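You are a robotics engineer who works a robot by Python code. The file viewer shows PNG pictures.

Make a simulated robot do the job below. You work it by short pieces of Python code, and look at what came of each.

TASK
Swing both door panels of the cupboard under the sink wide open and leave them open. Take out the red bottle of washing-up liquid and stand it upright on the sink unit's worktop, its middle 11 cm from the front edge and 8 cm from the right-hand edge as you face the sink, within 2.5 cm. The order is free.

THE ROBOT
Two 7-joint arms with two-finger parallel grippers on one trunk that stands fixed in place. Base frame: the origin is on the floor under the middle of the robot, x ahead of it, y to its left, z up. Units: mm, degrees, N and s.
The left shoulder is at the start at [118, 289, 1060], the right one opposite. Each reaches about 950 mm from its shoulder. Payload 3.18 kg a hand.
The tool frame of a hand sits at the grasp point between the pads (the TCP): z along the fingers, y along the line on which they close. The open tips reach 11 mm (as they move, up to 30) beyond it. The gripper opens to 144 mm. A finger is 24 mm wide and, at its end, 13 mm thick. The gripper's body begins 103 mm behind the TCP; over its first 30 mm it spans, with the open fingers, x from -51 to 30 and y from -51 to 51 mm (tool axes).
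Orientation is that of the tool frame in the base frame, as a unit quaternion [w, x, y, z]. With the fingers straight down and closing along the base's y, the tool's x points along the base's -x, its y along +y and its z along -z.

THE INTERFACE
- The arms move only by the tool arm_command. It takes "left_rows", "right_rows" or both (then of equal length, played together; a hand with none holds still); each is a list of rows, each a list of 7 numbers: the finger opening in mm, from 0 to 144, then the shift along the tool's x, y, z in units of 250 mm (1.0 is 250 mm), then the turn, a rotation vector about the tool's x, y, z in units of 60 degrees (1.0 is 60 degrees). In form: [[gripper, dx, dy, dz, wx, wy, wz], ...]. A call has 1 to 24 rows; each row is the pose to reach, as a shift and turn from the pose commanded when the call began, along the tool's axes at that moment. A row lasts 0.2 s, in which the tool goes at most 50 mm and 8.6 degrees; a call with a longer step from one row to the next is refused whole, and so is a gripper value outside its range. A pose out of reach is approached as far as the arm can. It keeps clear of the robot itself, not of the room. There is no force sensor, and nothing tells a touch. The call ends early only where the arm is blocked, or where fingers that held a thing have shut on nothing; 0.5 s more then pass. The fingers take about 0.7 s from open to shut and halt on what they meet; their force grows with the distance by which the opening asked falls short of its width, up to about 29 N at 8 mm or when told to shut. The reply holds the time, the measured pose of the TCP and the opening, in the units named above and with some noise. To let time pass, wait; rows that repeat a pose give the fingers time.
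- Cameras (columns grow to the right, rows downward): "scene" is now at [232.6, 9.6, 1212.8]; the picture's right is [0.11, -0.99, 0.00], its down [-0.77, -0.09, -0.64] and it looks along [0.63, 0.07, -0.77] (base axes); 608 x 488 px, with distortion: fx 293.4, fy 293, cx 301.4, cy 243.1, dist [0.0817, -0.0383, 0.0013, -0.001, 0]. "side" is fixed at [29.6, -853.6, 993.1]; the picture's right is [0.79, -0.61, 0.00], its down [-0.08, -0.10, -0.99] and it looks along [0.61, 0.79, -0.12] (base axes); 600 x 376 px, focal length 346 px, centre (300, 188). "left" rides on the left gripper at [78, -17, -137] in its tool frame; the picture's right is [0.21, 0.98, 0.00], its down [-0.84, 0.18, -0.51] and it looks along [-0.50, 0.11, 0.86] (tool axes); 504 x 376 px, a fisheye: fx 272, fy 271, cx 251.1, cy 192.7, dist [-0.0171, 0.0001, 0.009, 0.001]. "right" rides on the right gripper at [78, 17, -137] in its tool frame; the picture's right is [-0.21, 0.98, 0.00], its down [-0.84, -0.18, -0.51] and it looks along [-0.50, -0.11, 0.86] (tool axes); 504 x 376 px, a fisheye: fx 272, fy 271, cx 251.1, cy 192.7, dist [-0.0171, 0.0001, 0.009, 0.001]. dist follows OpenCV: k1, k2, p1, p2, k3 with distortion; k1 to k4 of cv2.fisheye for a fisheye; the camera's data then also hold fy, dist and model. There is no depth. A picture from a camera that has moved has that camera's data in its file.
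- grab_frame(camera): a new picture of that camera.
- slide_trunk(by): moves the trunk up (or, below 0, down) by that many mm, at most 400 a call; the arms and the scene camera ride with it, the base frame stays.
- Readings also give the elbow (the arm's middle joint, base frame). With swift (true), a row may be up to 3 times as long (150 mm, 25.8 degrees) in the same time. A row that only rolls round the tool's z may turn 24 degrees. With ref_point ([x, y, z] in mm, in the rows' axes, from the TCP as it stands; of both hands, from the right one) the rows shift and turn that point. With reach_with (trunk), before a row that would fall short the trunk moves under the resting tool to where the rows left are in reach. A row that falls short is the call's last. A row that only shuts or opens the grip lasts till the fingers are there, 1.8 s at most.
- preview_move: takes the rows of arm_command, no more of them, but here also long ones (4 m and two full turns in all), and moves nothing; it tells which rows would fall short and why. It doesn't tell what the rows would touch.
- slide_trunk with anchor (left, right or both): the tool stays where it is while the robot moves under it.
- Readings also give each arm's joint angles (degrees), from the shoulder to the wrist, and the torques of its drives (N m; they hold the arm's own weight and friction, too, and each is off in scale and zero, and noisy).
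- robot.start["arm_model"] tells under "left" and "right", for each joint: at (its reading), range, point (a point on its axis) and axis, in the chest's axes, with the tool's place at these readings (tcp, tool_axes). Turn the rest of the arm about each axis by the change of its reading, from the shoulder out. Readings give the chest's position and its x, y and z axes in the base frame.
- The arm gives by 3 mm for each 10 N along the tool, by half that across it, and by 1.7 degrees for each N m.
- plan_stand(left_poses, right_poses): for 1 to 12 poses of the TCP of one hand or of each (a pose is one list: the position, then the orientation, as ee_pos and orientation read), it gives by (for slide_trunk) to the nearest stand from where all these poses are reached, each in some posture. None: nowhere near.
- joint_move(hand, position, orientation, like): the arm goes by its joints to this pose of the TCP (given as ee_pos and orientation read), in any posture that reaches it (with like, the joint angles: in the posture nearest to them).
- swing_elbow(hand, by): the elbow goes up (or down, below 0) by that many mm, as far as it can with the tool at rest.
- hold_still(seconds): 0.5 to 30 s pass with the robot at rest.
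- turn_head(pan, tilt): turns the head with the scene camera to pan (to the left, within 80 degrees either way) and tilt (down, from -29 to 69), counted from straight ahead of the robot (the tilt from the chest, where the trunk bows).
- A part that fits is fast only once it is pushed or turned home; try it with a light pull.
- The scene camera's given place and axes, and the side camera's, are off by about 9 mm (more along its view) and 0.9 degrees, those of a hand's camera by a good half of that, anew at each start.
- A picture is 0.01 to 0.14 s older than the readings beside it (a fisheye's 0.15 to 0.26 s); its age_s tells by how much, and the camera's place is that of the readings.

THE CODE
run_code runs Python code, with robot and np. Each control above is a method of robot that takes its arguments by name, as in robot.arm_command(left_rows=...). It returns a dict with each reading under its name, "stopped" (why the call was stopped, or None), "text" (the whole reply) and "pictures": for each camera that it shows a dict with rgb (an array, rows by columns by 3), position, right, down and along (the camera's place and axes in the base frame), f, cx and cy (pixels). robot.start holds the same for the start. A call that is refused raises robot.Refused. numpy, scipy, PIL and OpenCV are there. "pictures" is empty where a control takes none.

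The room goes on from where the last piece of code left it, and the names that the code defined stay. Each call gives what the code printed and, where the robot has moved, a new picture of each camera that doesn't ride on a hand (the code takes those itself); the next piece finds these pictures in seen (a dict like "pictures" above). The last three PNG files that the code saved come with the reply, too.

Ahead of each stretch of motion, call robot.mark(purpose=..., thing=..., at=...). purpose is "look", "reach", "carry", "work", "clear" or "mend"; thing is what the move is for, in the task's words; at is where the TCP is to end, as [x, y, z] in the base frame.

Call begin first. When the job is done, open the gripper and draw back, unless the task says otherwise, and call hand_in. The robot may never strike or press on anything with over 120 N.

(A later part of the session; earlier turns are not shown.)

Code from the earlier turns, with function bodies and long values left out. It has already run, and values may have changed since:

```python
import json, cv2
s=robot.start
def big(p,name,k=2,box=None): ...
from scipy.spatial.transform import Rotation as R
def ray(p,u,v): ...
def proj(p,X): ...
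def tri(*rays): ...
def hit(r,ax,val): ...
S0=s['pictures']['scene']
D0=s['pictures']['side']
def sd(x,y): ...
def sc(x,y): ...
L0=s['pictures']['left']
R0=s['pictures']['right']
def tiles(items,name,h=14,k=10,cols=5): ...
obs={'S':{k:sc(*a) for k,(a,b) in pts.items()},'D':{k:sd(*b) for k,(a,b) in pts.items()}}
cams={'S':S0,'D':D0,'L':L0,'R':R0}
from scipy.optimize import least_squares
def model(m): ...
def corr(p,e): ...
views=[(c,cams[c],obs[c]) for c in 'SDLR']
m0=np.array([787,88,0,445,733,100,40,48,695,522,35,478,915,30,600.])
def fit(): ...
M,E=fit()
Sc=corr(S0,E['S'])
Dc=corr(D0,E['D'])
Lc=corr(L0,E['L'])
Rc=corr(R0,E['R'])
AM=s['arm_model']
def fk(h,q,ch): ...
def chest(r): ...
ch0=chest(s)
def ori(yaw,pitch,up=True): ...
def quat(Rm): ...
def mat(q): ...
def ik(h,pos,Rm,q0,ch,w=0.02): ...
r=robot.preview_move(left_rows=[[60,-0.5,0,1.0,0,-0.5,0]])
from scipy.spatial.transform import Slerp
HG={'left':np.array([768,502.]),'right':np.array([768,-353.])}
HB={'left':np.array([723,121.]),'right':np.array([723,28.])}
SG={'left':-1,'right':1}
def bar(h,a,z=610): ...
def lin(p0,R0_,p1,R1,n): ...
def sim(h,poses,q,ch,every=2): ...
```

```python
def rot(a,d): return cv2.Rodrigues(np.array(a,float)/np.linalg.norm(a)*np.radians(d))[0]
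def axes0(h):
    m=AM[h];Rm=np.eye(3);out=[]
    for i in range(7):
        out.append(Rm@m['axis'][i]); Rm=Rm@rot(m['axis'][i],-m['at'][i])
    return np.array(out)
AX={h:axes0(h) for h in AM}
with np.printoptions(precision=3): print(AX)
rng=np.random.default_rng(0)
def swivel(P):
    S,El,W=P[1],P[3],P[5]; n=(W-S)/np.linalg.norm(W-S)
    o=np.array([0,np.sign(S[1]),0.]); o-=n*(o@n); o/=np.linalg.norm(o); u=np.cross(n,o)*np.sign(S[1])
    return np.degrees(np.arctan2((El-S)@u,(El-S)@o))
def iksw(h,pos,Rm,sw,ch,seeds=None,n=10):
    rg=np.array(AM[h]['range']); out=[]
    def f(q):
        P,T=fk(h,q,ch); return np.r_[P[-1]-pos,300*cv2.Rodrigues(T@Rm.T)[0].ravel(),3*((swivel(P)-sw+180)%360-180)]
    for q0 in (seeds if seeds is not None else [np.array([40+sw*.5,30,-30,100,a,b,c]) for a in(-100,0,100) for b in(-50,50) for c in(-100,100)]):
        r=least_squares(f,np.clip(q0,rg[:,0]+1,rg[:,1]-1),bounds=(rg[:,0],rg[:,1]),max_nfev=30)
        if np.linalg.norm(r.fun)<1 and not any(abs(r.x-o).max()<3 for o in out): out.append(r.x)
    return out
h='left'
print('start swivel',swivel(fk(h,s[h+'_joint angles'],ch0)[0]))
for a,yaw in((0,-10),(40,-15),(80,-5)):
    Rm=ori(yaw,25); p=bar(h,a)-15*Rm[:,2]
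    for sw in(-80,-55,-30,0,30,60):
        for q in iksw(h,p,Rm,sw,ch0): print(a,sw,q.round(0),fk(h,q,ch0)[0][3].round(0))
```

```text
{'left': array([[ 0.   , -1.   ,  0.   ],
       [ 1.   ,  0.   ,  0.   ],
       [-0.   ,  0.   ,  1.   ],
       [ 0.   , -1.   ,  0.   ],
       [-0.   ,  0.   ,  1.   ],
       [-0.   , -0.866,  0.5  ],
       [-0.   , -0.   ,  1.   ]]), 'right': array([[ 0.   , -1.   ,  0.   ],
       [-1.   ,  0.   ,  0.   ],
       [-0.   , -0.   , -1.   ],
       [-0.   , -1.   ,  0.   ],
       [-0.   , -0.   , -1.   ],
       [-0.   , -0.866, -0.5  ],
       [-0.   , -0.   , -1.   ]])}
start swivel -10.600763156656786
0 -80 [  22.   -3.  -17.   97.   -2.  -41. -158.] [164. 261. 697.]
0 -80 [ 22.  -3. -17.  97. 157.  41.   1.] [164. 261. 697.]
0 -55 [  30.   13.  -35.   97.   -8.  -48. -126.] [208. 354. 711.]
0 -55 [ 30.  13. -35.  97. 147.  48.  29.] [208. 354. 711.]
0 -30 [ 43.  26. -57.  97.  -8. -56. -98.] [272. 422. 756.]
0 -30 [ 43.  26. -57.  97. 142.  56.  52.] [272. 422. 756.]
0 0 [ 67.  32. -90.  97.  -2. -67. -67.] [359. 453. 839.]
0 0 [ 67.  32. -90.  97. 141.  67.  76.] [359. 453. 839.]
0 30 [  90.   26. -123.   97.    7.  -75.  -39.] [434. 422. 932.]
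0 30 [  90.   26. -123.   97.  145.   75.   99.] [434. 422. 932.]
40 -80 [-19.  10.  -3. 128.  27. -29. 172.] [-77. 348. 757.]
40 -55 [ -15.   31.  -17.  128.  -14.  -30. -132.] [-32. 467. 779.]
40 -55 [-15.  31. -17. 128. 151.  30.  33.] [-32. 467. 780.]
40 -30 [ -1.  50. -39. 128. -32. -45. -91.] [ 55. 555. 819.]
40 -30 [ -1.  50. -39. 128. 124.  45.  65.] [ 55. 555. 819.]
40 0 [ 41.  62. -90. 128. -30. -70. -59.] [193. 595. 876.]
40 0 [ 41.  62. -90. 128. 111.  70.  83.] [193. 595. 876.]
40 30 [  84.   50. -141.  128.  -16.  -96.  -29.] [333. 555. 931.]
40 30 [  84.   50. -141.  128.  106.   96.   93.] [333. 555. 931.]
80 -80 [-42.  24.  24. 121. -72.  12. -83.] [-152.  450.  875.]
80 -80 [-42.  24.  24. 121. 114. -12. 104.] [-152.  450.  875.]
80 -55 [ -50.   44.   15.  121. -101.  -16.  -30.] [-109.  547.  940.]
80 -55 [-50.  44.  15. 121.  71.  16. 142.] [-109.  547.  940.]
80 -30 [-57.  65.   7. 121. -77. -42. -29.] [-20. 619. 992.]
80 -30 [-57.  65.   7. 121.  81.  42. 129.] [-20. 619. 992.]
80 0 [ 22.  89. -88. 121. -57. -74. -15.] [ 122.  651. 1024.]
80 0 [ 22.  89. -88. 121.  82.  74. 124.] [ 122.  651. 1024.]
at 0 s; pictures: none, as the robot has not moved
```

```python
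def ori(yaw,pitch,up=False):
    y,p=np.radians([yaw,pitch])
    z=np.array([np.cos(y)*np.cos(p),np.sin(y)*np.cos(p),-np.sin(p)])
    yy=np.array([-np.sin(y),np.cos(y),0])*(-1 if up else 1)
    return np.stack([np.cross(yy,z),yy,z],1)
def jpath(h,qa,qb,ch,n=8):
    qa=np.array(qa,float);a=fk(h,qa,ch)[0][-1];b=fk(h,qb,ch)[0][-1];u=(b-a)/np.linalg.norm(b-a)
    for t in np.linspace(0,1,n+1):
        P,T=fk(h,qa+(qb-qa)*t,ch); print('  tcp',P[-1].round(0),'dev',round(np.linalg.norm(np.cross(P[-1]-a,u))),'wr',P[5].round(0),'elb',P[3].round(0))
QP={}
for h in('left','right'):
  for sw in(-75,):
    pitch=35;g=SG[h]
    Rm=ori(g*12,pitch); p=bar(h,0,605)-110*Rm[:,2]
    sol=iksw(h,p,Rm,sw,ch0)
    for q in sol:
        print(h,sw,q.round(0),p); jpath(h,s[h+'_joint angles'],q,ch0)
        if q[5]<0:
            QP[h]=q
            q=sim(h,lin(p,Rm,bar(h,0,605)-12*Rm[:,2],Rm,3),q,ch0,0)
            yf=(lambda a:-12+a*5/90) if h=='left' else (lambda a:12+a*.2)
            sim(h,[(bar(h,a,605)-12*ori(yf(a),pitch)[:,2],ori(yf(a),pitch)) for a in range(5,91,5)],q,ch0,2)
```

```text
left -75 [ 18.   4. -21. 118.  14. -72.  30.] [634.9 139.7 668.1]
  tcp [ 374.  189. 1167.] dev 0 wr [ 374.  190. 1418.] elb [ 332.  492. 1274.]
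  tcp [ 390.   94. 1118.] dev 91 wr [ 430.  165. 1356.] elb [ 397.  469. 1213.]
  tcp [ 370.   -4. 1114.] dev 190 wr [ 471.  148. 1287.] elb [ 441.  446. 1131.]
  tcp [ 366.  -69. 1165.] dev 258 wr [ 500.  138. 1214.] elb [ 458.  422. 1036.]
  tcp [ 427.  -82. 1228.] dev 283 wr [ 516.  134. 1138.] elb [446. 397. 938.]
  tcp [ 552.  -46. 1226.] dev 296 wr [ 520.  138. 1058.] elb [403. 373. 846.]
  tcp [ 678.   19. 1110.] dev 287 wr [510. 148. 976.] elb [334. 349. 770.]
  tcp [721.  86. 898.] dev 195 wr [482. 163. 893.] elb [243. 324. 717.]
  tcp [635. 140. 668.] dev 0 wr [434. 182. 812.] elb [140. 300. 695.]
[713. 123. 612.] q [ 27.  -0. -19.  97.  10. -58.  25.] elb [198. 276. 703.] wr [512. 166. 756.] err 0.0
[648. 137. 612.] q [ 18.   3. -21. 109.   8. -60.  29.] elb [137. 298. 694.] wr [446. 177. 756.] err 0.0
[586. 161. 612.] q [  9.  11. -23. 119.   6. -61.  35.] elb [ 83. 342. 700.] wr [384. 200. 756.] err 0.0
[529. 196. 612.] q [ -0.  18. -22. 127.   5. -58.  39.] elb [ 29. 388. 720.] wr [327. 233. 756.] err 0.0
[479. 241. 612.] q [-10.  27. -19. 132.   1. -52.  45.] elb [-15. 446. 758.] wr [276. 276. 756.] err 0.0
[438. 293. 612.] q [-21.  37. -13. 135.  -5. -44.  54.] elb [-47. 503. 815.] wr [235. 326. 756.] err 0.0
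[406. 352. 612.] q [-34.  42.  -1. 135.  -8. -32.  56.] elb [-80. 528. 870.] wr [203. 383. 756.] err 0.0
[385. 415. 612.] q [-44.  44.  11. 131.  -9. -20.  57.] elb [-99. 544. 916.] wr [181. 444. 756.] err 0.0
[375. 481. 612.] q [-51.  46.  21. 125.  -8.  -8.  56.] elb [-102.  556.  948.] wr [171. 508. 756.] err 0.0
[377. 548. 612.] q [-54.  49.  27. 117.  -7.   2.  57.] elb [-89. 574. 968.] wr [173. 573. 756.] err 0.0
left -75 [ 18.   4. -21. 118. 154.  72. 170.] [634.9 139.7 668.1]
  tcp [ 374.  189. 1167.] dev 0 wr [ 374.  190. 1418.] elb [ 332.  492. 1274.]
  tcp [ 281.  157. 1153.] dev 95 wr [ 430.  165. 1356.] elb [ 397.  469. 1213.]
  tcp [ 230.  168. 1218.] dev 108 wr [ 471.  148. 1287.] elb [ 441.  446. 1131.]
  tcp [ 278.  213. 1305.] dev 23 wr [ 500.  138. 1214.] elb [ 458.  422. 1036.]
  tcp [ 421.  265. 1330.] dev 134 wr [ 516.  134. 1138.] elb [446. 398. 938.]
  tcp [ 595.  294. 1240.] dev 254 wr [ 520.  138. 1058.] elb [403. 373. 846.]
  tcp [ 711.  279. 1049.] dev 269 wr [510. 148. 976.] elb [334. 349. 770.]
  tcp [719. 219. 831.] dev 166 wr [482. 163. 893.] elb [243. 324. 717.]
  tcp [635. 140. 668.] dev 0 wr [434. 182. 812.] elb [140. 300. 695.]
right -75 [ 22. -10. -34. 105.  -6. -72.  41.] [634.9   9.3 668.1]
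  tcp [ 397. -134. 1170.] dev 0 wr [ 398. -134. 1421.] elb [ 351. -444. 1295.]
  tcp [ 415.  -31. 1112.] dev 86 wr [ 455. -102. 1349.] elb [ 417. -415. 1228.]
  tcp [ 396.   76. 1096.] dev 190 wr [ 493.  -75. 1272.] elb [ 462. -385. 1142.]
  tcp [ 389.  154. 1134.] dev 273 wr [ 515.  -55. 1192.] elb [ 478. -355. 1044.]
  tcp [ 440.  186. 1186.] dev 312 wr [ 524.  -40. 1114.] elb [ 464. -325.  944.]
  tcp [ 551.  170. 1184.] dev 316 wr [ 520.  -31. 1037.] elb [ 420. -295.  852.]
  tcp [ 667.  122. 1081.] dev 286 wr [505. -27. 960.] elb [ 350. -265.  778.]
  tcp [711.  63. 887.] dev 187 wr [477. -28. 885.] elb [ 262. -236.  727.]
  tcp [635.   9. 668.] dev 0 wr [434. -33. 812.] elb [ 164. -207.  706.]
[713.  26. 612.] q [ 34. -10. -33.  83.  -8. -59.  45.] elb [ 236. -207.  723.] wr [512. -17. 756.] err 0.0
[648.  12. 612.] q [ 26.  -4. -38.  96.  -6. -64.  47.] elb [ 187. -245.  703.] wr [448. -38. 756.] err 0.0
[586. -13. 612.] q [ 19.   3. -41. 108.  -5. -66.  48.] elb [ 140. -290.  694.] wr [388. -70. 756.] err 0.0
[529. -49. 612.] q [ 13.  13. -44. 119.  -4. -66.  51.] elb [ 101. -350.  699.] wr [ 334. -112.  756.] err 0.0
[479. -93. 612.] q [  6.  23. -43. 127.  -5. -63.  53.] elb [  63. -414.  720.] wr [ 286. -164.  756.] err 0.0
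[ 438. -146.  612.] q [ -1.  36. -41. 133.  -7. -56.  57.] elb [  35. -485.  762.] wr [ 247. -223.  756.] err 0.0
[ 407. -205.  612.] q [ -9.  49. -35. 136. -13. -46.  64.] elb [  21. -553.  826.] wr [ 219. -289.  756.] err 0.0
[ 386. -269.  612.] q [-23.  60. -23. 136. -23. -33.  74.] elb [  10. -599.  898.] wr [ 201. -359.  756.] err 0.0
[ 376. -336.  612.] q [-42.  62.  -1. 132. -34. -16.  79.] elb [ -15. -611.  950.] wr [ 195. -432.  756.] err 0.0
[ 378. -403.  612.] q [-51.  59.  16. 125. -38.   3.  76.] elb [ -40. -606.  970.] wr [ 200. -506.  756.] err 0.0
at 0 s; pictures: none, as the robot has not moved
```

```python
for h,sw,pitch,y0,y1 in(('left',-80,15,-35,-8),('left',-80,25,-40,-8),('right',-70,15,45,50)):
    Rm=ori(y0,pitch,True); p=bar(h,0,605)-110*Rm[:,2]
    sol=iksw(h,p,Rm,sw,ch0)
    for q in sol:
        print(h,sw,pitch,q.round(0),p)
        if q[5]>0 and q[4]<0:
            jpath(h,s[h+'_joint angles'],q,ch0)
            q=sim(h,lin(p,Rm,bar(h,0,605)-12*Rm[:,2],Rm,3),q,ch0,0)
            yf=lambda a:y0+(y1-y0)*(a/90)**2
            sim(h,[(bar(h,a,605)-12*ori(yf(a),pitch)[:,2],ori(yf(a),pitch,True)) for a in range(5,91,5)],q,ch0,2)
```

```text
left -80 15 [  11.   10.   -4.  104. -126.   41.  -68.] [636.  181.9 633.5]
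  tcp [ 374.  189. 1167.] dev 0 wr [ 374.  190. 1418.] elb [ 332.  492. 1274.]
  tcp [ 435.  132. 1121.] dev 66 wr [ 436.  179. 1367.] elb [ 396.  474. 1208.]
  tcp [ 480.   71. 1077.] dev 129 wr [ 491.  177. 1305.] elb [ 437.  456. 1123.]
  tcp [ 519.   18. 1041.] dev 184 wr [ 537.  183. 1229.] elb [ 451.  438. 1026.]
  tcp [ 561.  -14. 1006.] dev 223 wr [ 570.  198. 1140.] elb [433. 420. 926.]
  tcp [610. -17. 958.] dev 235 wr [ 584.  220. 1036.] elb [384. 402. 835.]
  tcp [655.  16. 882.] dev 211 wr [572. 249. 922.] elb [307. 385. 761.]
  tcp [673.  84. 769.] dev 136 wr [524. 283. 805.] elb [210. 367. 714.]
  tcp [636. 182. 633.] dev 0 wr [437. 321. 698.] elb [101. 350. 700.]
[714. 128. 608.] q [  24.    5.   -9.   86. -126.   35.  -70.] elb [182. 314. 700.] wr [515. 267. 673.] err 0.0
[648. 141. 608.] q [  14.    9.  -10.   98. -126.   33.  -66.] elb [117. 338. 697.] wr [449. 279. 673.] err 0.0
[586. 166. 608.] q [   4.   13.   -9.  107. -122.   29.  -65.] elb [ 55. 367. 708.] wr [384. 300. 673.] err 0.0
[529. 201. 608.] q [  -6.   18.   -7.  113. -113.   24.  -69.] elb [ -2. 399. 733.] wr [323. 329. 673.] err 0.0
[479. 245. 608.] q [-16.  20.  -1. 117. -96.  23. -84.] elb [-54. 410. 762.] wr [268. 365. 673.] err 0.0
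[437. 297. 608.] q [ -24.   16.    9.  118.  -84.   30. -100.] elb [-98. 393. 785.] wr [220. 406. 673.] err 0.0
[405. 355. 608.] q [ -29.   13.   18.  116.  -77.   37. -109.] elb [-123.  381.  802.] wr [182. 450. 673.] err 0.0
[384. 418. 608.] q [ -30.   12.   26.  113.  -71.   43. -113.] elb [-132.  378.  810.] wr [154. 495. 673.] err 0.0
[374. 483. 608.] q [ -30.   13.   32.  108.  -68.   45. -114.] elb [-129.  385.  809.] wr [138. 540. 673.] err 0.0
[376. 549. 608.] q [ -28.   15.   37.  103.  -65.   45. -113.] elb [-117.  401.  804.] wr [135. 582. 673.] err 0.0
left -80 15 [ 11.  10.  -4. 104.  75. -41. 133.] [636.  181.9 633.5]
left -80 25 [  18.   11.   -2.  107. -144.   61.  -60.] [646.6 185.1 651.5]
  tcp [ 374.  189. 1167.] dev 0 wr [ 374.  190. 1418.] elb [ 332.  492. 1274.]
  tcp [ 435.  139. 1123.] dev 60 wr [ 429.  179. 1371.] elb [ 393.  475. 1212.]
  tcp [ 482.   86. 1081.] dev 117 wr [ 479.  178. 1315.] elb [ 435.  457. 1132.]
  tcp [ 524.   39. 1044.] dev 166 wr [ 522.  185. 1249.] elb [ 451.  440. 1040.]
  tcp [ 567.   10. 1007.] dev 201 wr [ 556.  201. 1170.] elb [438. 423. 944.]
  tcp [614.   8. 958.] dev 213 wr [ 575.  225. 1077.] elb [398. 406. 855.]
  tcp [656.  36. 884.] dev 190 wr [573. 256. 973.] elb [331. 390. 779.]
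  tcp [675.  97. 779.] dev 122 wr [540. 292. 863.] elb [243. 373. 726.]
  tcp [647. 185. 651.] dev 0 wr [472. 331. 758.] elb [141. 357. 701.]
[715. 128. 610.] q [  29.    8.  -11.   89. -143.   50.  -59.] elb [208. 332. 708.] wr [540. 274. 716.] err 0.0
[649. 142. 610.] q [  18.   11.  -11.  101. -144.   49.  -55.] elb [144. 354. 701.] wr [474. 287. 716.] err 0.0
[587. 166. 610.] q [   8.   16.   -9.  111. -142.   46.  -53.] elb [ 79. 381. 708.] wr [409. 308. 716.] err 0.0
[530. 201. 610.] q [  -3.   19.   -5.  118. -138.   42.  -53.] elb [ 16. 403. 728.] wr [347. 336. 716.] err 0.0
[480. 245. 610.] q [ -14.   26.   -1.  122. -129.   33.  -52.] elb [-35. 444. 767.] wr [290. 371. 716.] err 0.0
[438. 297. 610.] q [ -25.   32.    3.  124. -113.   21.  -56.] elb [-72. 484. 818.] wr [241. 411. 716.] err 0.0
[406. 355. 610.] q [-33.  30.  13. 123. -91.  22. -77.] elb [-110.  474.  845.] wr [201. 454. 716.] err 0.0
[384. 418. 610.] q [-36.  24.  23. 120. -81.  29. -89.] elb [-134.  449.  851.] wr [172. 498. 716.] err 0.0
[374. 483. 610.] q [-36.  22.  30. 115. -77.  33. -93.] elb [-139.  440.  850.] wr [154. 541. 716.] err 0.0
[376. 549. 610.] q [-35.  23.  34. 110. -74.  33. -91.] elb [-131.  446.  845.] wr [151. 580. 716.] err 0.0
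left -80 25 [ 18.  11.  -2. 107.  68. -61. 153.] [646.6 185.1 651.5]
right -70 15 [  21.    8.  -20.   97. -131.   37.  -61.] [647.9 -47.1 633.5]
  tcp [ 397. -134. 1170.] dev 0 wr [ 398. -134. 1421.] elb [ 351. -444. 1295.]
  tcp [ 458.  -78. 1117.] dev 55 wr [ 461. -125. 1363.] elb [ 413. -429. 1226.]
  tcp [ 503.  -20. 1066.] dev 107 wr [ 514. -122. 1295.] elb [ 453. -415. 1140.]
  tcp [ 540.   33. 1021.] dev 152 wr [ 557. -125. 1216.] elb [ 467. -400. 1044.]
  tcp [578.  69. 978.] dev 184 wr [ 587. -134. 1125.] elb [ 453. -386.  947.]
  tcp [617.  82. 925.] dev 194 wr [ 599. -148. 1024.] elb [ 411. -373.  856.]
  tcp [653.  67. 852.] dev 172 wr [ 588. -168.  915.] elb [ 345. -359.  780.]
  tcp [670.  22. 753.] dev 109 wr [ 548. -191.  803.] elb [ 258. -346.  726.]
  tcp [648. -47. 633.] dev 0 wr [ 476. -219.  698.] elb [ 159. -333.  699.]
[715.  20. 608.] q [  34.    3.  -28.   76. -123.   27.  -63.] elb [ 240. -294.  714.] wr [ 543. -152.  673.] err 0.0
[649.   6. 608.] q [  25.    7.  -29.   89. -132.   26.  -54.] elb [ 180. -322.  700.] wr [ 478. -165.  673.] err 0.0
[587. -19. 608.] q [  15.   12.  -28.  100. -134.   26.  -53.] elb [ 121. -351.  699.] wr [ 417. -191.  673.] err 0.0
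[530. -54. 608.] q [   7.   19.  -28.  109. -129.   23.  -53.] elb [  71. -396.  713.] wr [ 361. -227.  673.] err 0.0
[481. -98. 608.] q [   0.   30.  -28.  114. -117.   14.  -56.] elb [  41. -460.  745.] wr [ 312. -273.  673.] err 0.0
[ 439. -151.  608.] q [   4.   51.  -43.  118. -110.   -9.  -41.] elb [  76. -560.  817.] wr [ 273. -327.  673.] err 0.0
[ 408. -210.  608.] q [   5.   65.  -51.  118. -116.  -24.  -21.] elb [  94. -608.  882.] wr [ 243. -388.  673.] err 0.0
[ 387. -274.  608.] q [   5.   74.  -55.  114. -121.  -37.   -6.] elb [ 104. -632.  933.] wr [ 225. -454.  673.] err 0.0
[ 377. -340.  608.] q [   4.   80.  -57.  108. -125.  -49.    8.] elb [ 112. -644.  970.] wr [ 218. -523.  673.] err 0.0
[ 380. -407.  608.] q [   3.   83.  -56.   99. -128.  -60.   22.] elb [ 117. -648.  988.] wr [ 224. -593.  673.] err 0.0
right -70 15 [ 21.   8. -20.  97.  68. -37. 137.] [647.9 -47.1 633.5]
at 0 s; pictures: none, as the robot has not moved
```

```python
def jdev(h,qa,qb,ch,n=16):
    qa=np.array(qa,float);a=fk(h,qa,ch)[0][-1];b=fk(h,qb,ch)[0][-1];u=(b-a)/np.linalg.norm(b-a)
    return round(max(np.linalg.norm(np.cross(fk(h,qa+(qb-qa)*t,ch)[0][-1]-a,u)) for t in np.linspace(0,1,n+1)))
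for h in('left','right'):
  g=SG[h]
  for sw in(-60,-72):
    for pitch,yaw in((15,35),(20,40),(25,42)):
      for back,dz in((110,0),(160,20)):
        Rm=ori(g*(yaw+(5 if h=='right' else 0)),pitch,True); p=bar(h,0,615+dz)-back*ori(g*33,15)[:,2]
        for q in iksw(h,p,Rm,sw,ch0,[np.array([18,11,-10,107,-140,55,-60.])]):
            print(h,sw,pitch,yaw,back,p,q.round(0),jdev(h,s[h+'_joint angles'],q,ch0),fk(h,q,ch0)[0][3].round(0))
```

```text
left -60 15 35 110 [633.9 178.9 643.5] [  14.   25.  -17.  106. -128.   25.  -44.] 207 [119. 434. 724.]
left -60 15 35 160 [593.4 205.2 676.4] [   6.   29.  -12.  116. -130.   28.  -41.] 200 [ 77. 458. 738.]
left -60 20 40 110 [633.9 178.9 643.5] [  17.   26.  -16.  106. -129.   36.  -48.] 192 [134. 441. 728.]
left -60 20 40 160 [593.4 205.2 676.4] [   9.   30.  -10.  116. -130.   40.  -45.] 184 [ 94. 464. 740.]
left -60 25 42 110 [633.9 178.9 643.5] [  19.   26.  -16.  107. -136.   45.  -45.] 182 [147. 442. 729.]
left -60 25 42 160 [593.4 205.2 676.4] [  12.   30.   -9.  117. -136.   49.  -44.] 174 [107. 465. 740.]
left -72 15 35 110 [633.9 178.9 643.5] [  12.   16.   -9.  106. -127.   35.  -58.] 222 [104. 384. 707.]
left -72 15 35 160 [593.4 205.2 676.4] [   5.   19.   -4.  116. -129.   39.  -55.] 214 [ 64. 405. 717.]
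left -72 20 40 110 [633.9 178.9 643.5] [  15.   17.   -8.  106. -132.   46.  -59.] 208 [122. 391. 709.]
left -72 20 40 160 [593.4 205.2 676.4] [   8.   20.   -3.  116. -132.   50.  -57.] 199 [ 83. 411. 717.]
left -72 25 42 110 [633.9 178.9 643.5] [  17.   17.   -7.  107. -139.   55.  -56.] 199 [135. 392. 709.]
left -72 25 42 160 [593.4 205.2 676.4] [  11.   20.   -2.  117. -139.   60.  -55.] 190 [ 98. 412. 716.]
right -60 15 35 110 [633.9 -29.9 643.5] [  21.   13.  -30.  101. -153.   27.  -29.] 179 [ 157. -356.  702.]
right -60 15 35 160 [593.4 -56.2 676.4] [  15.   17.  -27.  114. -157.   32.  -26.] 168 [ 118. -382.  706.]
right -60 20 40 110 [633.9 -29.9 643.5] [  24.   14.  -29.  102. -150.   37.  -36.] 164 [ 175. -363.  706.]
right -60 20 40 160 [593.4 -56.2 676.4] [  18.   18.  -26.  114. -153.   43.  -33.] 152 [ 138. -389.  708.]
right -60 25 42 110 [633.9 -29.9 643.5] [  26.   14.  -29.  103. -154.   47.  -36.] 154 [ 189. -364.  708.]
right -60 25 42 160 [593.4 -56.2 676.4] [  21.   18.  -26.  115. -157.   52.  -34.] 142 [ 154. -390.  710.]
right -72 15 35 110 [633.9 -29.9 643.5] [  17.    5.  -21.  101. -146.   34.  -48.] 198 [ 134. -309.  695.]
right -72 15 35 160 [593.4 -56.2 676.4] [  11.    8.  -19.  114. -151.   39.  -45.] 188 [  95. -330.  697.]
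right -72 20 40 110 [633.9 -29.9 643.5] [  20.    6.  -20.  102. -149.   45.  -51.] 183 [ 153. -316.  696.]
right -72 20 40 160 [593.4 -56.2 676.4] [  14.    9.  -18.  114. -152.   51.  -48.] 173 [ 116. -337.  697.]
right -72 25 42 110 [633.9 -29.9 643.5] [  22.    6.  -20.  103. -155.   54.  -49.] 174 [ 168. -316.  698.]
right -72 25 42 160 [593.4 -56.2 676.4] [  17.    9.  -18.  115. -158.   60.  -48.] 163 [ 133. -337.  697.]
at 0 s; pictures: none, as the robot has not moved
```

```python
def handpts(h,op):
    tip=30-19*(op/144)**2; cy=-17 if h=='left' else 17
    P=[(x,sg*(op/2+t),z) for x in(-12,12) for sg in(-1,1) for t,z in((0,tip),(13,tip),(25,tip-55))]
    P+=[(x,y,z) for x in(-51,30) for y in(-51,51) for z in(-103,-133,-196)]
    P+=[(78+x,cy+y,-137+z) for x in(-20,25) for y in(-25,25) for z in(-30,12)]
    return np.array(P,float)
PRE={}
for h in('right','left'):
    g=SG[h]; Rm=ori(g*(42 if h=='left' else 47),25 if h=='left' else 20,True); p=bar(h,0,635)-160*ori(g*33,15)[:,2]
    q=iksw(h,p,Rm,-72,ch0,[np.array([18,11,-10,107,-140,55,-60.])])[0]; PRE[h]=(p,Rm,q)
    qa=np.array(s[h+'_joint angles'])
    for t in np.linspace(0,1,11):
        P,T=fk(h,qa+(q-qa)*t,ch0); H=handpts(h,144)@T.T+P[-1]; print(h,P[-1].round(0),H[H[:,0].argmax()].round(0))
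    y0=g*(33 if h=='left' else 36)
    R1=ori(y0,15,True)
    q=sim(h,lin(p,Rm,bar(h,0,610)-17*R1[:,2],R1,4),q,ch0,0)
    yf=(lambda a:y0+(-8-y0)*(a/85)**2) if h=='left' else (lambda a:y0+(25-y0)*(a/90)**2)
    sim(h,[(bar(h,a,610)-17*ori(yf(a),15)[:,2],ori(yf(a),15,True)) for a in range(5,91,5)],q,ch0,2)
```

```text
right [ 397. -134. 1170.] [ 449.  -83. 1365.]
right [ 444.  -96. 1119.] [ 496.  -58. 1227.]
right [ 478.  -53. 1070.] [ 536.  -60. 1270.]
right [ 502.  -10. 1026.] [ 568.  -57. 1218.]
right [521.  28. 988.] [ 595.  -63. 1161.]
right [541.  56. 955.] [ 615.  -78. 1096.]
right [562.  70. 920.] [637.  61. 996.]
right [585.  66. 878.] [666.  28. 937.]
right [604.  43. 824.] [688.  31. 840.]
right [610.   2. 755.] [689. -33. 755.]
right [593. -56. 676.] [ 665. -104.  684.]
[710.  18. 614.] q [  28.   -3.  -23.   81. -148.   23.  -45.] elb [ 205. -257.  705.] wr [ 514. -124.  679.] err 0.0
[644.   5. 614.] q [  18.   -1.  -23.   94. -153.   25.  -43.] elb [ 138. -271.  695.] wr [ 448. -137.  679.] err 0.0
[582. -20. 614.] q [   9.    4.  -25.  104. -156.   24.  -38.] elb [  79. -303.  696.] wr [ 385. -161.  679.] err 0.0
[525. -55. 614.] q [  -0.   10.  -24.  112. -155.   20.  -35.] elb [  24. -341.  710.] wr [ 326. -193.  679.] err 0.0
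[475. -99. 614.] q [  -9.   18.  -23.  118. -152.   14.  -32.] elb [ -21. -389.  737.] wr [ 274. -234.  679.] err 0.0
[ 433. -151.  614.] q [ -17.   27.  -20.  122. -147.    5.  -28.] elb [ -51. -443.  775.] wr [ 229. -282.  679.] err 0.0
[ 401. -210.  614.] q [ -24.   36.  -17.  123. -142.   -6.  -21.] elb [ -66. -497.  822.] wr [ 194. -335.  679.] err 0.0
[ 380. -273.  614.] q [ -32.   45.  -12.  122. -137.  -18.  -13.] elb [ -66. -542.  870.] wr [ 169. -392.  679.] err 0.0
[ 370. -339.  614.] q [ -38.   52.   -6.  118. -133.  -28.   -5.] elb [ -56. -574.  912.] wr [ 155. -450.  679.] err 0.0
[ 372. -405.  614.] q [ -43.   57.   -1.  113. -130.  -37.    4.] elb [ -42. -595.  941.] wr [ 152. -507.  679.] err 0.0
left [ 374.  189. 1167.] [ 425.  138. 1270.]
left [ 421.  154. 1126.] [ 473.  118. 1234.]
left [ 458.  117. 1085.] [ 515.  127. 1286.]
left [ 488.   80. 1048.] [ 553.  132. 1239.]
left [ 515.   51. 1013.] [ 586.  147. 1185.]
left [543.  32. 980.] [ 612.  101. 1059.]
left [571.  29. 942.] [ 647.   43. 1017.]
left [598.  45. 894.] [680.  39. 923.]
left [617.  80. 832.] [700.  99. 846.]
left [618. 135. 758.] [696. 166. 777.]
left [593. 205. 676.] [661. 258. 683.]
[709. 130. 614.] q [  23.    3.   -7.   89. -131.   36.  -67.] elb [171. 303. 698.] wr [506. 262. 679.] err 0.0
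[644. 143. 614.] q [  13.    8.   -9.  100. -131.   33.  -62.] elb [107. 331. 696.] wr [440. 274. 679.] err 0.0
[581. 168. 614.] q [   2.   11.   -7.  109. -127.   30.  -63.] elb [ 44. 352. 708.] wr [375. 295. 679.] err 0.0
[524. 203. 614.] q [  -8.   16.   -6.  115. -118.   24.  -66.] elb [-13. 386. 733.] wr [314. 324. 679.] err 0.0
[474. 247. 614.] q [-18.  19.  -1. 119. -99.  21. -80.] elb [-63. 407. 766.] wr [259. 358. 679.] err 0.0
[432. 298. 614.] q [-26.  15.   9. 120. -85.  28. -98.] elb [-107.  386.  790.] wr [211. 398. 679.] err 0.0
[400. 356. 614.] q [ -30.   12.   19.  118.  -77.   35. -108.] elb [-131.  370.  806.] wr [173. 441. 679.] err 0.0
[379. 419. 614.] q [ -32.   10.   27.  115.  -71.   40. -112.] elb [-140.  366.  814.] wr [146. 486. 679.] err 0.0
[369. 483. 614.] q [ -31.   11.   33.  111.  -68.   42. -112.] elb [-137.  372.  812.] wr [131. 529. 679.] err 0.0
[371. 548. 614.] q [ -29.   13.   37.  106.  -65.   42. -110.] elb [-125.  386.  806.] wr [129. 569. 679.] err 0.0
at 0 s; pictures: none, as the robot has not moved
```

```python
for h in('right','left'):
    g=SG[h]; Rm=ori(g*(42 if h=='left' else 45),25 if h=='left' else 18,True); p=bar(h,0,625)-190*ori(g*33,15)[:,2]
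    q=iksw(h,p,Rm,-70,ch0,[np.array([18,11,-10,107,-140,55,-60.])])[0]; PRE[h]=(p,Rm,q); print(h,p,q,jdev(h,s[h+'_joint angles'],q,ch0))
def fl(v): return [float(x) for x in v]
p,Rm,q=PRE['right']
robot.mark(purpose='reach',thing='right door panel handle',at=fl(p))
r=robot.joint_move(hand='right',position=fl(p),orientation=quat(Rm),like=fl(q))
print(r['text'])
```

```text
right [569.1 -72.  674.2] [   9.6   12.3  -17.2  117.  -146.2   45.9  -49.7] 175
left [569.1 221.  674.2] [   5.9   23.3   -0.5  120.  -135.    56.9  -55.1] 189
clock: 6.2
left_ee_pos: [373.9, 188.6, 1167.2]
left_orientation: [0.001, 0.0, 1.0, -0.001]
left_gripper_width: 143.8
left_joint angles: [153.3, 38.7, -76.7, 110.5, -97.6, 144.5, -151.4]
left_joint torques: [11.35, -3.47, 8.35, -7.81, -0.01, 0.07, -0.02]
left_elbow: [333.5, 491.4, 1275.5]
right_ee_pos: [569.6, -71.2, 674.5]
right_orientation: [-0.225, 0.747, 0.311, 0.543]
right_gripper_width: 144.2
right_joint angles: [9.8, 12.7, -17.4, 116.9, -145.8, 45.5, -49.6]
right_joint torques: [8.8, -0.77, 1.18, 9.5, 0.45, -0.98, 0.01]
right_elbow: [89.7, -360.6, 705.6]
trunk travel left (down, up): [-145.0, 224.0]
chest position: [100.4, -0.9, 1065.5]
chest axes: [[0.9434, 0.0, -0.3316], [0.0, 1.0, 0.0], [0.3316, 0.0, 0.9434]]
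head pan, tilt: [6.5, 50.5]
at 6 s; pictures: scene, side
```

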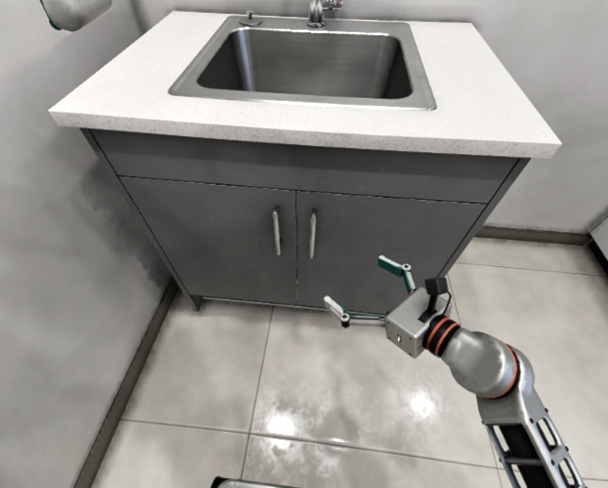

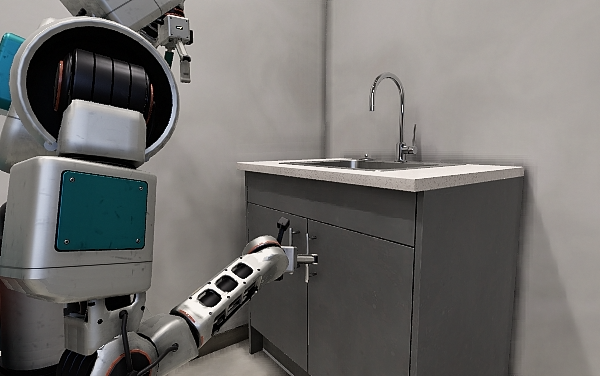

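```python
p,Rm,q=PRE['left']
robot.mark(purpose='reach',thing='left door panel handle',at=fl(p))
r=robot.joint_move(hand='left',position=fl(p),orientation=quat(Rm),like=fl(q))
print(r['text'])
def grab(c): return robot.grab_frame(camera=c)['pictures'][c]
L1=grab('left');R1p=grab('right');S1=grab('scene');r1=r
big(L1,'a.png',2);big(R1p,'b.png',2);big(S1,'c.png',4,(140,180,460,380))
```

```text
clock: 12.6
left_ee_pos: [567.5, 220.5, 674.4]
left_orientation: [0.193, 0.787, -0.302, 0.502]
left_gripper_width: 143.8
left_joint angles: [6.0, 24.6, -1.6, 119.7, -134.3, 55.2, -53.9]
left_joint torques: [4.99, 6.48, 5.9, 12.21, 0.4, -0.51, -0.05]
left_elbow: [73.5, 439.4, 729.6]
right_ee_pos: [569.7, -71.1, 674.6]
right_orientation: [-0.225, 0.747, 0.311, 0.543]
right_gripper_width: 143.4
right_joint angles: [9.7, 12.7, -17.4, 116.8, -145.8, 45.4, -49.6]
right_joint torques: [9.06, -0.55, 1.78, 9.28, 0.39, -0.91, -0.01]
right_elbow: [87.6, -355.8, 703.8]
trunk travel left (down, up): [-145.0, 224.0]
chest position: [100.0, -0.9, 1066.0]
chest axes: [[0.9441, 0.0, -0.3298], [0.0, 1.0, 0.0], [0.3298, 0.0, 0.9441]]
head pan, tilt: [6.5, 50.5]
at 13 s; pictures: scene, side, a.png, b.png, c.png
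```

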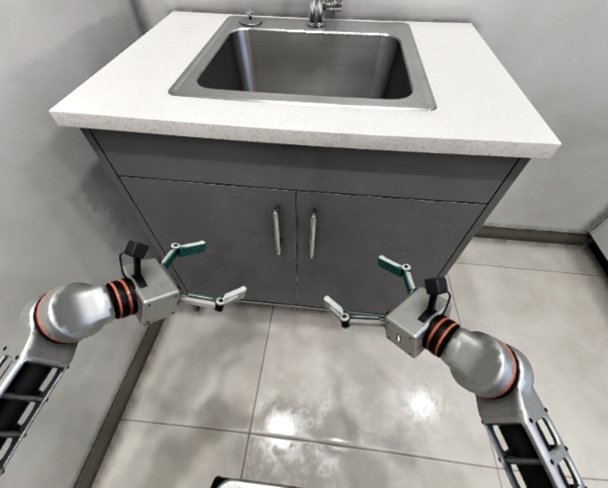

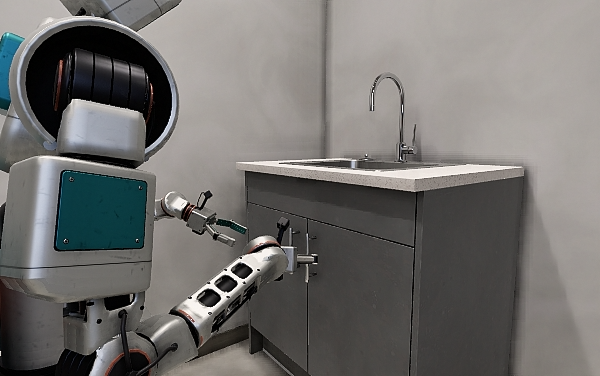

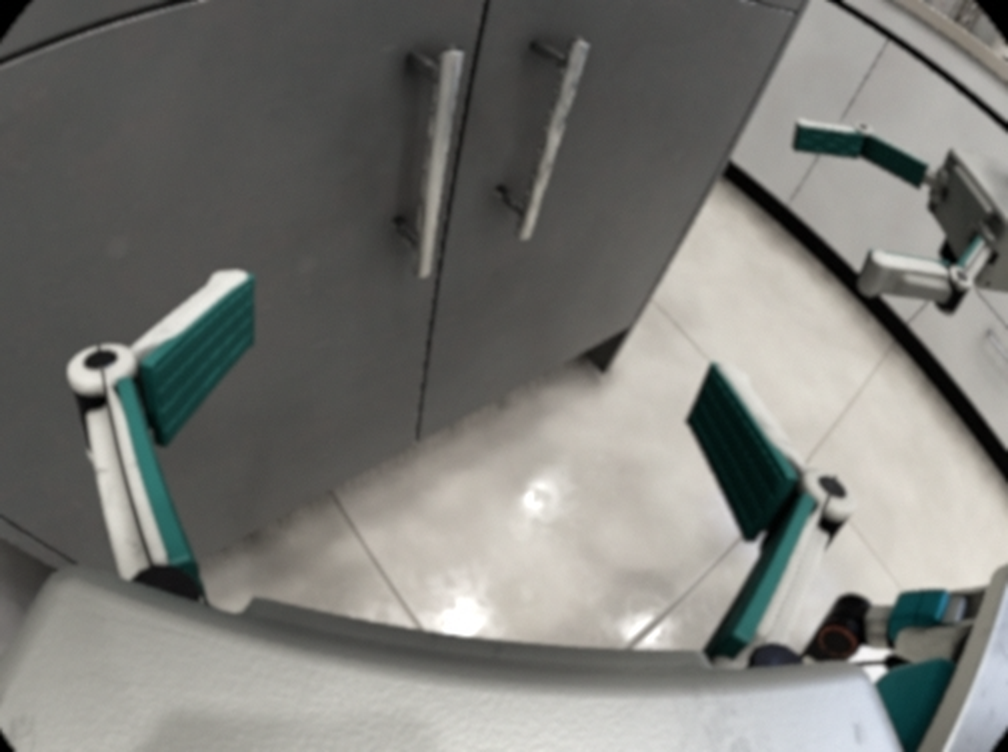

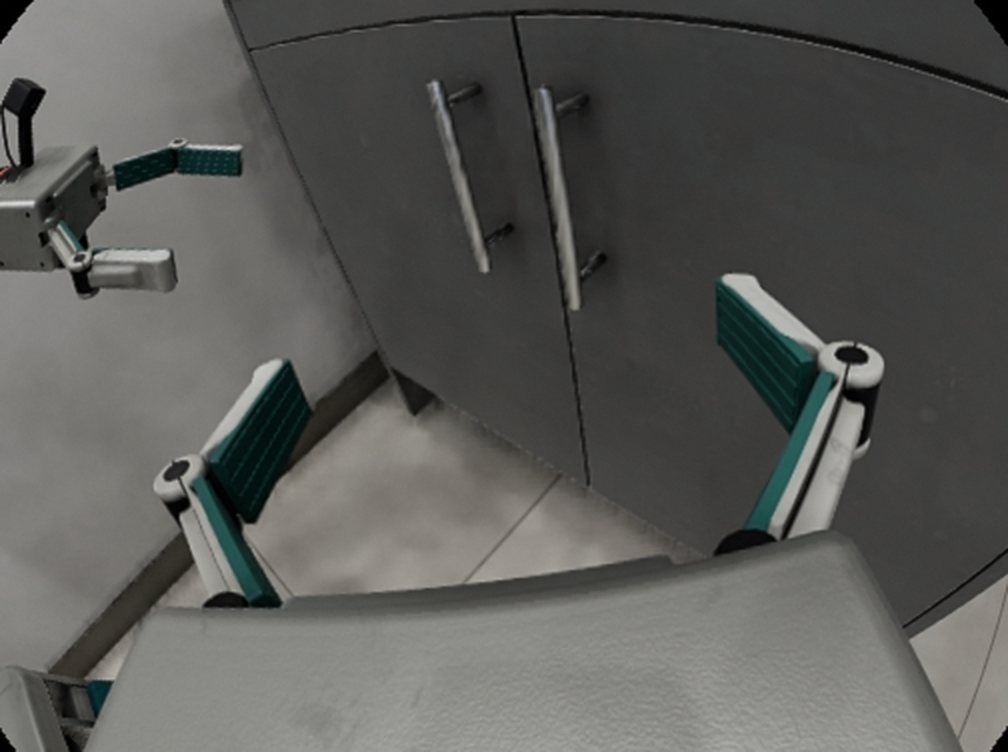

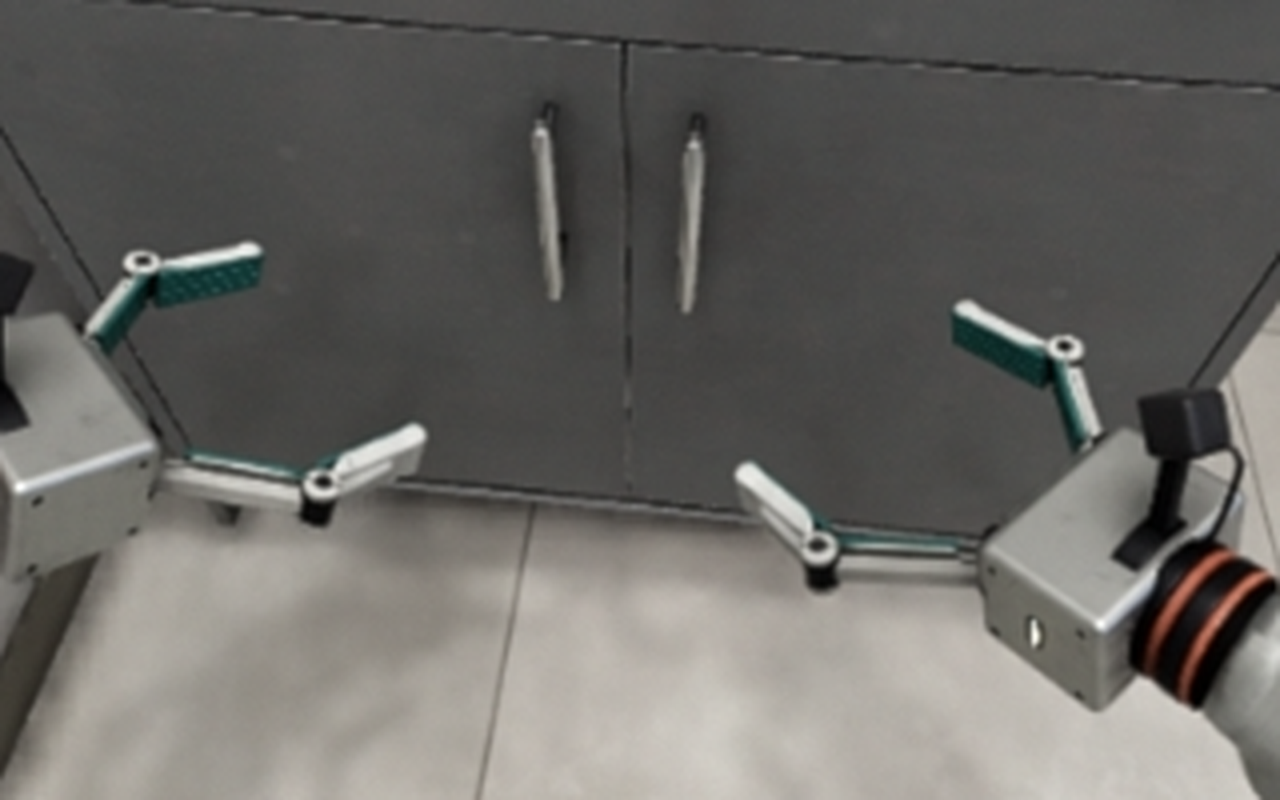

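```python
oL={k:sc(*v) for k,v in dict(Lh_top=(452,52),Lh_bot=(424,275),Rh_top=(581,42),Rh_bot=(525,238),gap_bot=(418,439),Rdoor_tr=(797,12),Rfoot=(604,372)).items()}
oR={k:sc(*v) for k,v in dict(Lh_top=(435,83),Lh_bot=(486,271),Rh_top=(542,90),Rh_bot=(574,307),gap_top=(513,14),gap_bot=(589,486),Ldoor_tl=(249,50),Lfoot=(415,416)).items()}
views+= [('L',L1,oL),('R',R1p,oR)]
def c4(x,y): return (140+(x+.5)/4-.5,180+(y+.5)/4-.5)
pads=[('L',L1,'left',1,-1,sc(252,276)),('L',L1,'left',-1,-1,sc(254,340)),('L',L1,'left',1,1,sc(713,364)),('L',L1,'left',-1,1,sc(688,419)),
('R',R1p,'right',1,-1,sc(289,360)),('R',R1p,'right',-1,-1,sc(313,413)),('R',R1p,'right',1,1,sc(717,279)),('R',R1p,'right',-1,1,sc(717,342)),
('L',L1,'right',1,1,sc(795,124)),('L',L1,'right',-1,1,sc(794,149)),('R',R1p,'left',1,-1,sc(241,150)),('R',R1p,'left',-1,-1,sc(241,176)),
('S',S1,'left',1,-1,c4(262,253)),('S',S1,'left',-1,-1,c4(260,284)),('S',S1,'right',1,1,c4(952,309)),('S',S1,'right',-1,1,c4(952,338))]
def fit():
    def res(x):
        P=model(x[:15]); r=[]
        E={c:x[15+6*i:21+6*i] for i,c in enumerate('SDLR')}
        for c,p,o in views:
            ks=list(o); r+=list(((proj(corr(p,E[c]),[P[k] for k in ks])-np.array([o[k] for k in ks]))/0.6).ravel())
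        pd=x[39:42]
        for c,p,h,a,b,uv in pads:
            X=mat(r1[h+'_orientation'])@(pd*[a,b,1])+r1[h+'_ee_pos']; r+=list((proj(corr(p,E[c]),X)[0]-uv)/1.0)
        r+=list((pd-[12,72,11])/[1,1,1.])
        for c in 'SDLR':
            k=1 if c in 'SD' else .6
            r+=list(E[c]/(k*np.array([4.5,4.5,7,.52,.52,.52])))
        return np.array(r)
    f=least_squares(res,np.r_[m0,np.zeros(24),12,72,11],loss='soft_l1',f_scale=2)
    sdv=np.sqrt(np.diag(np.linalg.inv(f.jac.T@f.jac)))
    for n,a,b in zip('x0 y0 yaw wd zt zb ho hy hzt hzb ov ww wz wt dep'.split(),f.x,sdv): print(n,round(a,1),'+-',round(b,1),end='; ')
    print('\nrms',np.sqrt(np.mean(f.fun**2)),'max',abs(f.fun).max(),f.x[39:])
    E={c:f.x[15+6*i:21+6*i] for i,c in enumerate('SDLR')}
    print(E)
    return f.x[:15],E
M,E=fit()
print({k:v.round(0) for k,v in model(M).items()})
for k in('Lh_top','Lh_bot','Rh_top','Rh_bot'): print(k,tri(ray(corr(L1,E['L']),*oL[k]),ray(corr(R1p,E['R']),*oR[k])))
Sc=corr(S0,E['S'])
print('wall',hit(ray(Sc,*sc(240,840)),2,0),hit(ray(Sc,*sc(355,580)),2,0),hit(ray(corr(D0,E['D']),326,100),0,M[0]+M[14]))
```

```text
x0 769.9 +- 0.7; y0 79.9 +- 0.4; yaw 0.0 +- 0.1; wd 431.0 +- 0.8; zt 733.4 +- 1.0; zb 153.2 +- 2.5; ho 41.2 +- 0.7; hy 46.7 +- 0.4; hzt 694.3 +- 0.8; hzb 524.4 +- 0.9; ov 40.6 +- 1.1; ww 452.4 +- 1.0; wz 910.2 +- 1.3; wt 28.8 +- 0.9; dep 582.4 +- 3.5; 
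rms 0.8850659968848803 max 2.931549802094698 [11.4 74.3 10.3]
{'S': array([-0.8,  4.6, 14.5, -0.7,  0.5,  0.1]), 'D': array([-2.2, -1.1,  1.5, -0.3, -0.3,  0.1]), 'L': array([ 7.1,  4. , -0.2, -0.5,  0.1, -0. ]), 'R': array([ -1.1,   5.5, -11.9,  -0.4,   0.3,  -0.4])}
{'gap_top': array([770.,  80., 733.]), 'gap_bot': array([770.,  80., 153.]), 'Ldoor_tl': array([770., 511., 733.]), 'Rdoor_tr': array([ 770., -351.,  733.]), 'Lfoot': array([770., 512.,   0.]), 'Rfoot': array([ 770., -352.,    0.]), 'Lh_top': array([729., 127., 694.]), 'Lh_bot': array([729., 127., 524.]), 'Rh_top': array([729.,  33., 694.]), 'Rh_bot': array([729.,  33., 524.]), 'FLtop': array([729., 532., 910.]), 'FRtop': array([ 729., -372.,  910.]), 'FRbot': array([ 729., -372.,  881.]), 'BRtop': array([1352., -372.,  910.]), 'BLtop': array([1352.,  532.,  910.])}
Lh_top (array([730.4, 127.7, 693.8]), [0.9, 0.9])
Lh_bot (array([728.5, 126.5, 524.7]), [1.7, 1.7])
Rh_top (array([729.5,  33.9, 695. ]), [0.6, 0.6])
Rh_bot (array([727. ,  33.7, 526.1]), [1.4, 1.4])
wall [354.7 643.    0. ] [861.2 642.4   0. ] [1352.2  645.  1232.5]
at 13 s; pictures: none, as the robot has not moved
```

```python
HB={'left':np.array([729.,127.]),'right':np.array([729.,33.5])}
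HG={'left':np.array([775,506.]),'right':np.array([775,-346.])}
def meas(r,h): return np.array(r[h+'_ee_pos']),mat(r[h+'_orientation'])
CMD={h:meas(r,h) for h in SG}
def mkrows(h,poses,ops):
    p0,R0_=CMD[h]
    if np.isscalar(ops): ops=[ops]*len(poses)
    return [[float(o),*fl(R0_.T@(p-p0)/250),*fl(R.from_matrix(R0_.T@Rm).as_rotvec(degrees=True)/60)] for (p,Rm),o in zip(poses,ops)]
def show(r,hs=('left','right')):
    print('stopped:',r['stopped'],'clock',r.get('clock'),'chest',r.get('chest position'),r.get('trunk travel left (down, up)'))
    for h in hs:
        p,Rm=meas(r,h)
        print(h,p,'dp',p-CMD[h][0],'dr',R.from_matrix(Rm@CMD[h][1].T).as_rotvec(degrees=True),'w',r[h+'_gripper_width'],'\n   q',r[h+'_joint angles'],'elb',r[h+'_elbow'],'tq',r[h+'_joint torques'])
def go(preview=False,**kw):
    global r
    a={h+'_rows':mkrows(h,*kw[h]) for h in SG if h in kw}
    if preview: 
        t=robot.preview_move(**a)['text']; print(t); return t
    r=robot.arm_command(**a,**{k:v for k,v in kw.items() if k not in SG})
    for h in SG:
        if h in kw: CMD[h]=kw[h][0][-1]
    show(r)
    if r['stopped'] or 'short' in r['text']: print(r['text'])
    return r
def ease(n):
    t=np.linspace(0,1,n+1)[1:]; return .35*t+.65*(3*t*t-2*t**3)
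def bez(ctrl,Ra,Rb,n,rt=1.0):
    sl=Slerp([0,1],R.from_matrix([Ra,Rb])); ts=np.linspace(0,1,400); c=np.array(ctrl,float)[:,None,:].repeat(400,1)
    while len(c)>1: c=c[:-1]*(1-ts)[None,:,None]+c[1:]*ts[None,:,None]
    c=c[0]; L=np.r_[0,np.cumsum(np.linalg.norm(np.diff(c,axis=0),axis=1))]
    return [(np.array([np.interp(e*L[-1],L,c[:,k]) for k in range(3)]),sl(min(1,e/rt)).as_matrix()) for e in ease(n)]
kw={}
for h in SG:
    Rg=ori(SG[h]*33,15,True); pg=bar(h,0,610)-15*Rg[:,2]
    kw[h]=(bez([CMD[h][0],pg-70*Rg[:,2],pg],CMD[h][1],Rg,8,.8),[110,70,34,34,34,34,34,34])
if go(preview=True,**kw)=='every row is in reach':
    robot.mark(purpose='reach',thing='handles of both door panels',at=fl(pg))
    go(**kw)
    L2=grab('left');R2=grab('right');S2=grab('scene')
    big(L2,'a.png',2);big(R2,'b.png',2);big(S2,'c.png',6,(200,180,400,320))
```

```text
every row is in reach
stopped: None clock 14.7 chest [100.5, -0.9, 1065.4] [-145.0, 224.0]
left [717.4 139.3 614.6] dp [0.6 4.4 0.7] dr [ 0.1  0.  -0. ] w 33.9 
   q [24.4, 6.0, -9.7, 87.6, -128.2, 33.3, -65.1] elb [178.8, 320.0, 701.6] tq [11.39, -0.82, 2.03, 12.98, 0.31, -0.28, 0.0]
right [715.1  25.5 614.1] dp [-1.7 -0.1  0.2] dr [-0.1 -0.  -0.3] w 34.2 
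   q [26.9, -9.6, -17.7, 80.1, -151.5, 23.8, -49.2] elb [198.5, -214.5, 709.5] tq [17.93, -10.77, -0.71, 9.13, 0.19, -0.87, 0.0]
at 15 s; pictures: scene, side, a.png, b.png, c.png
```

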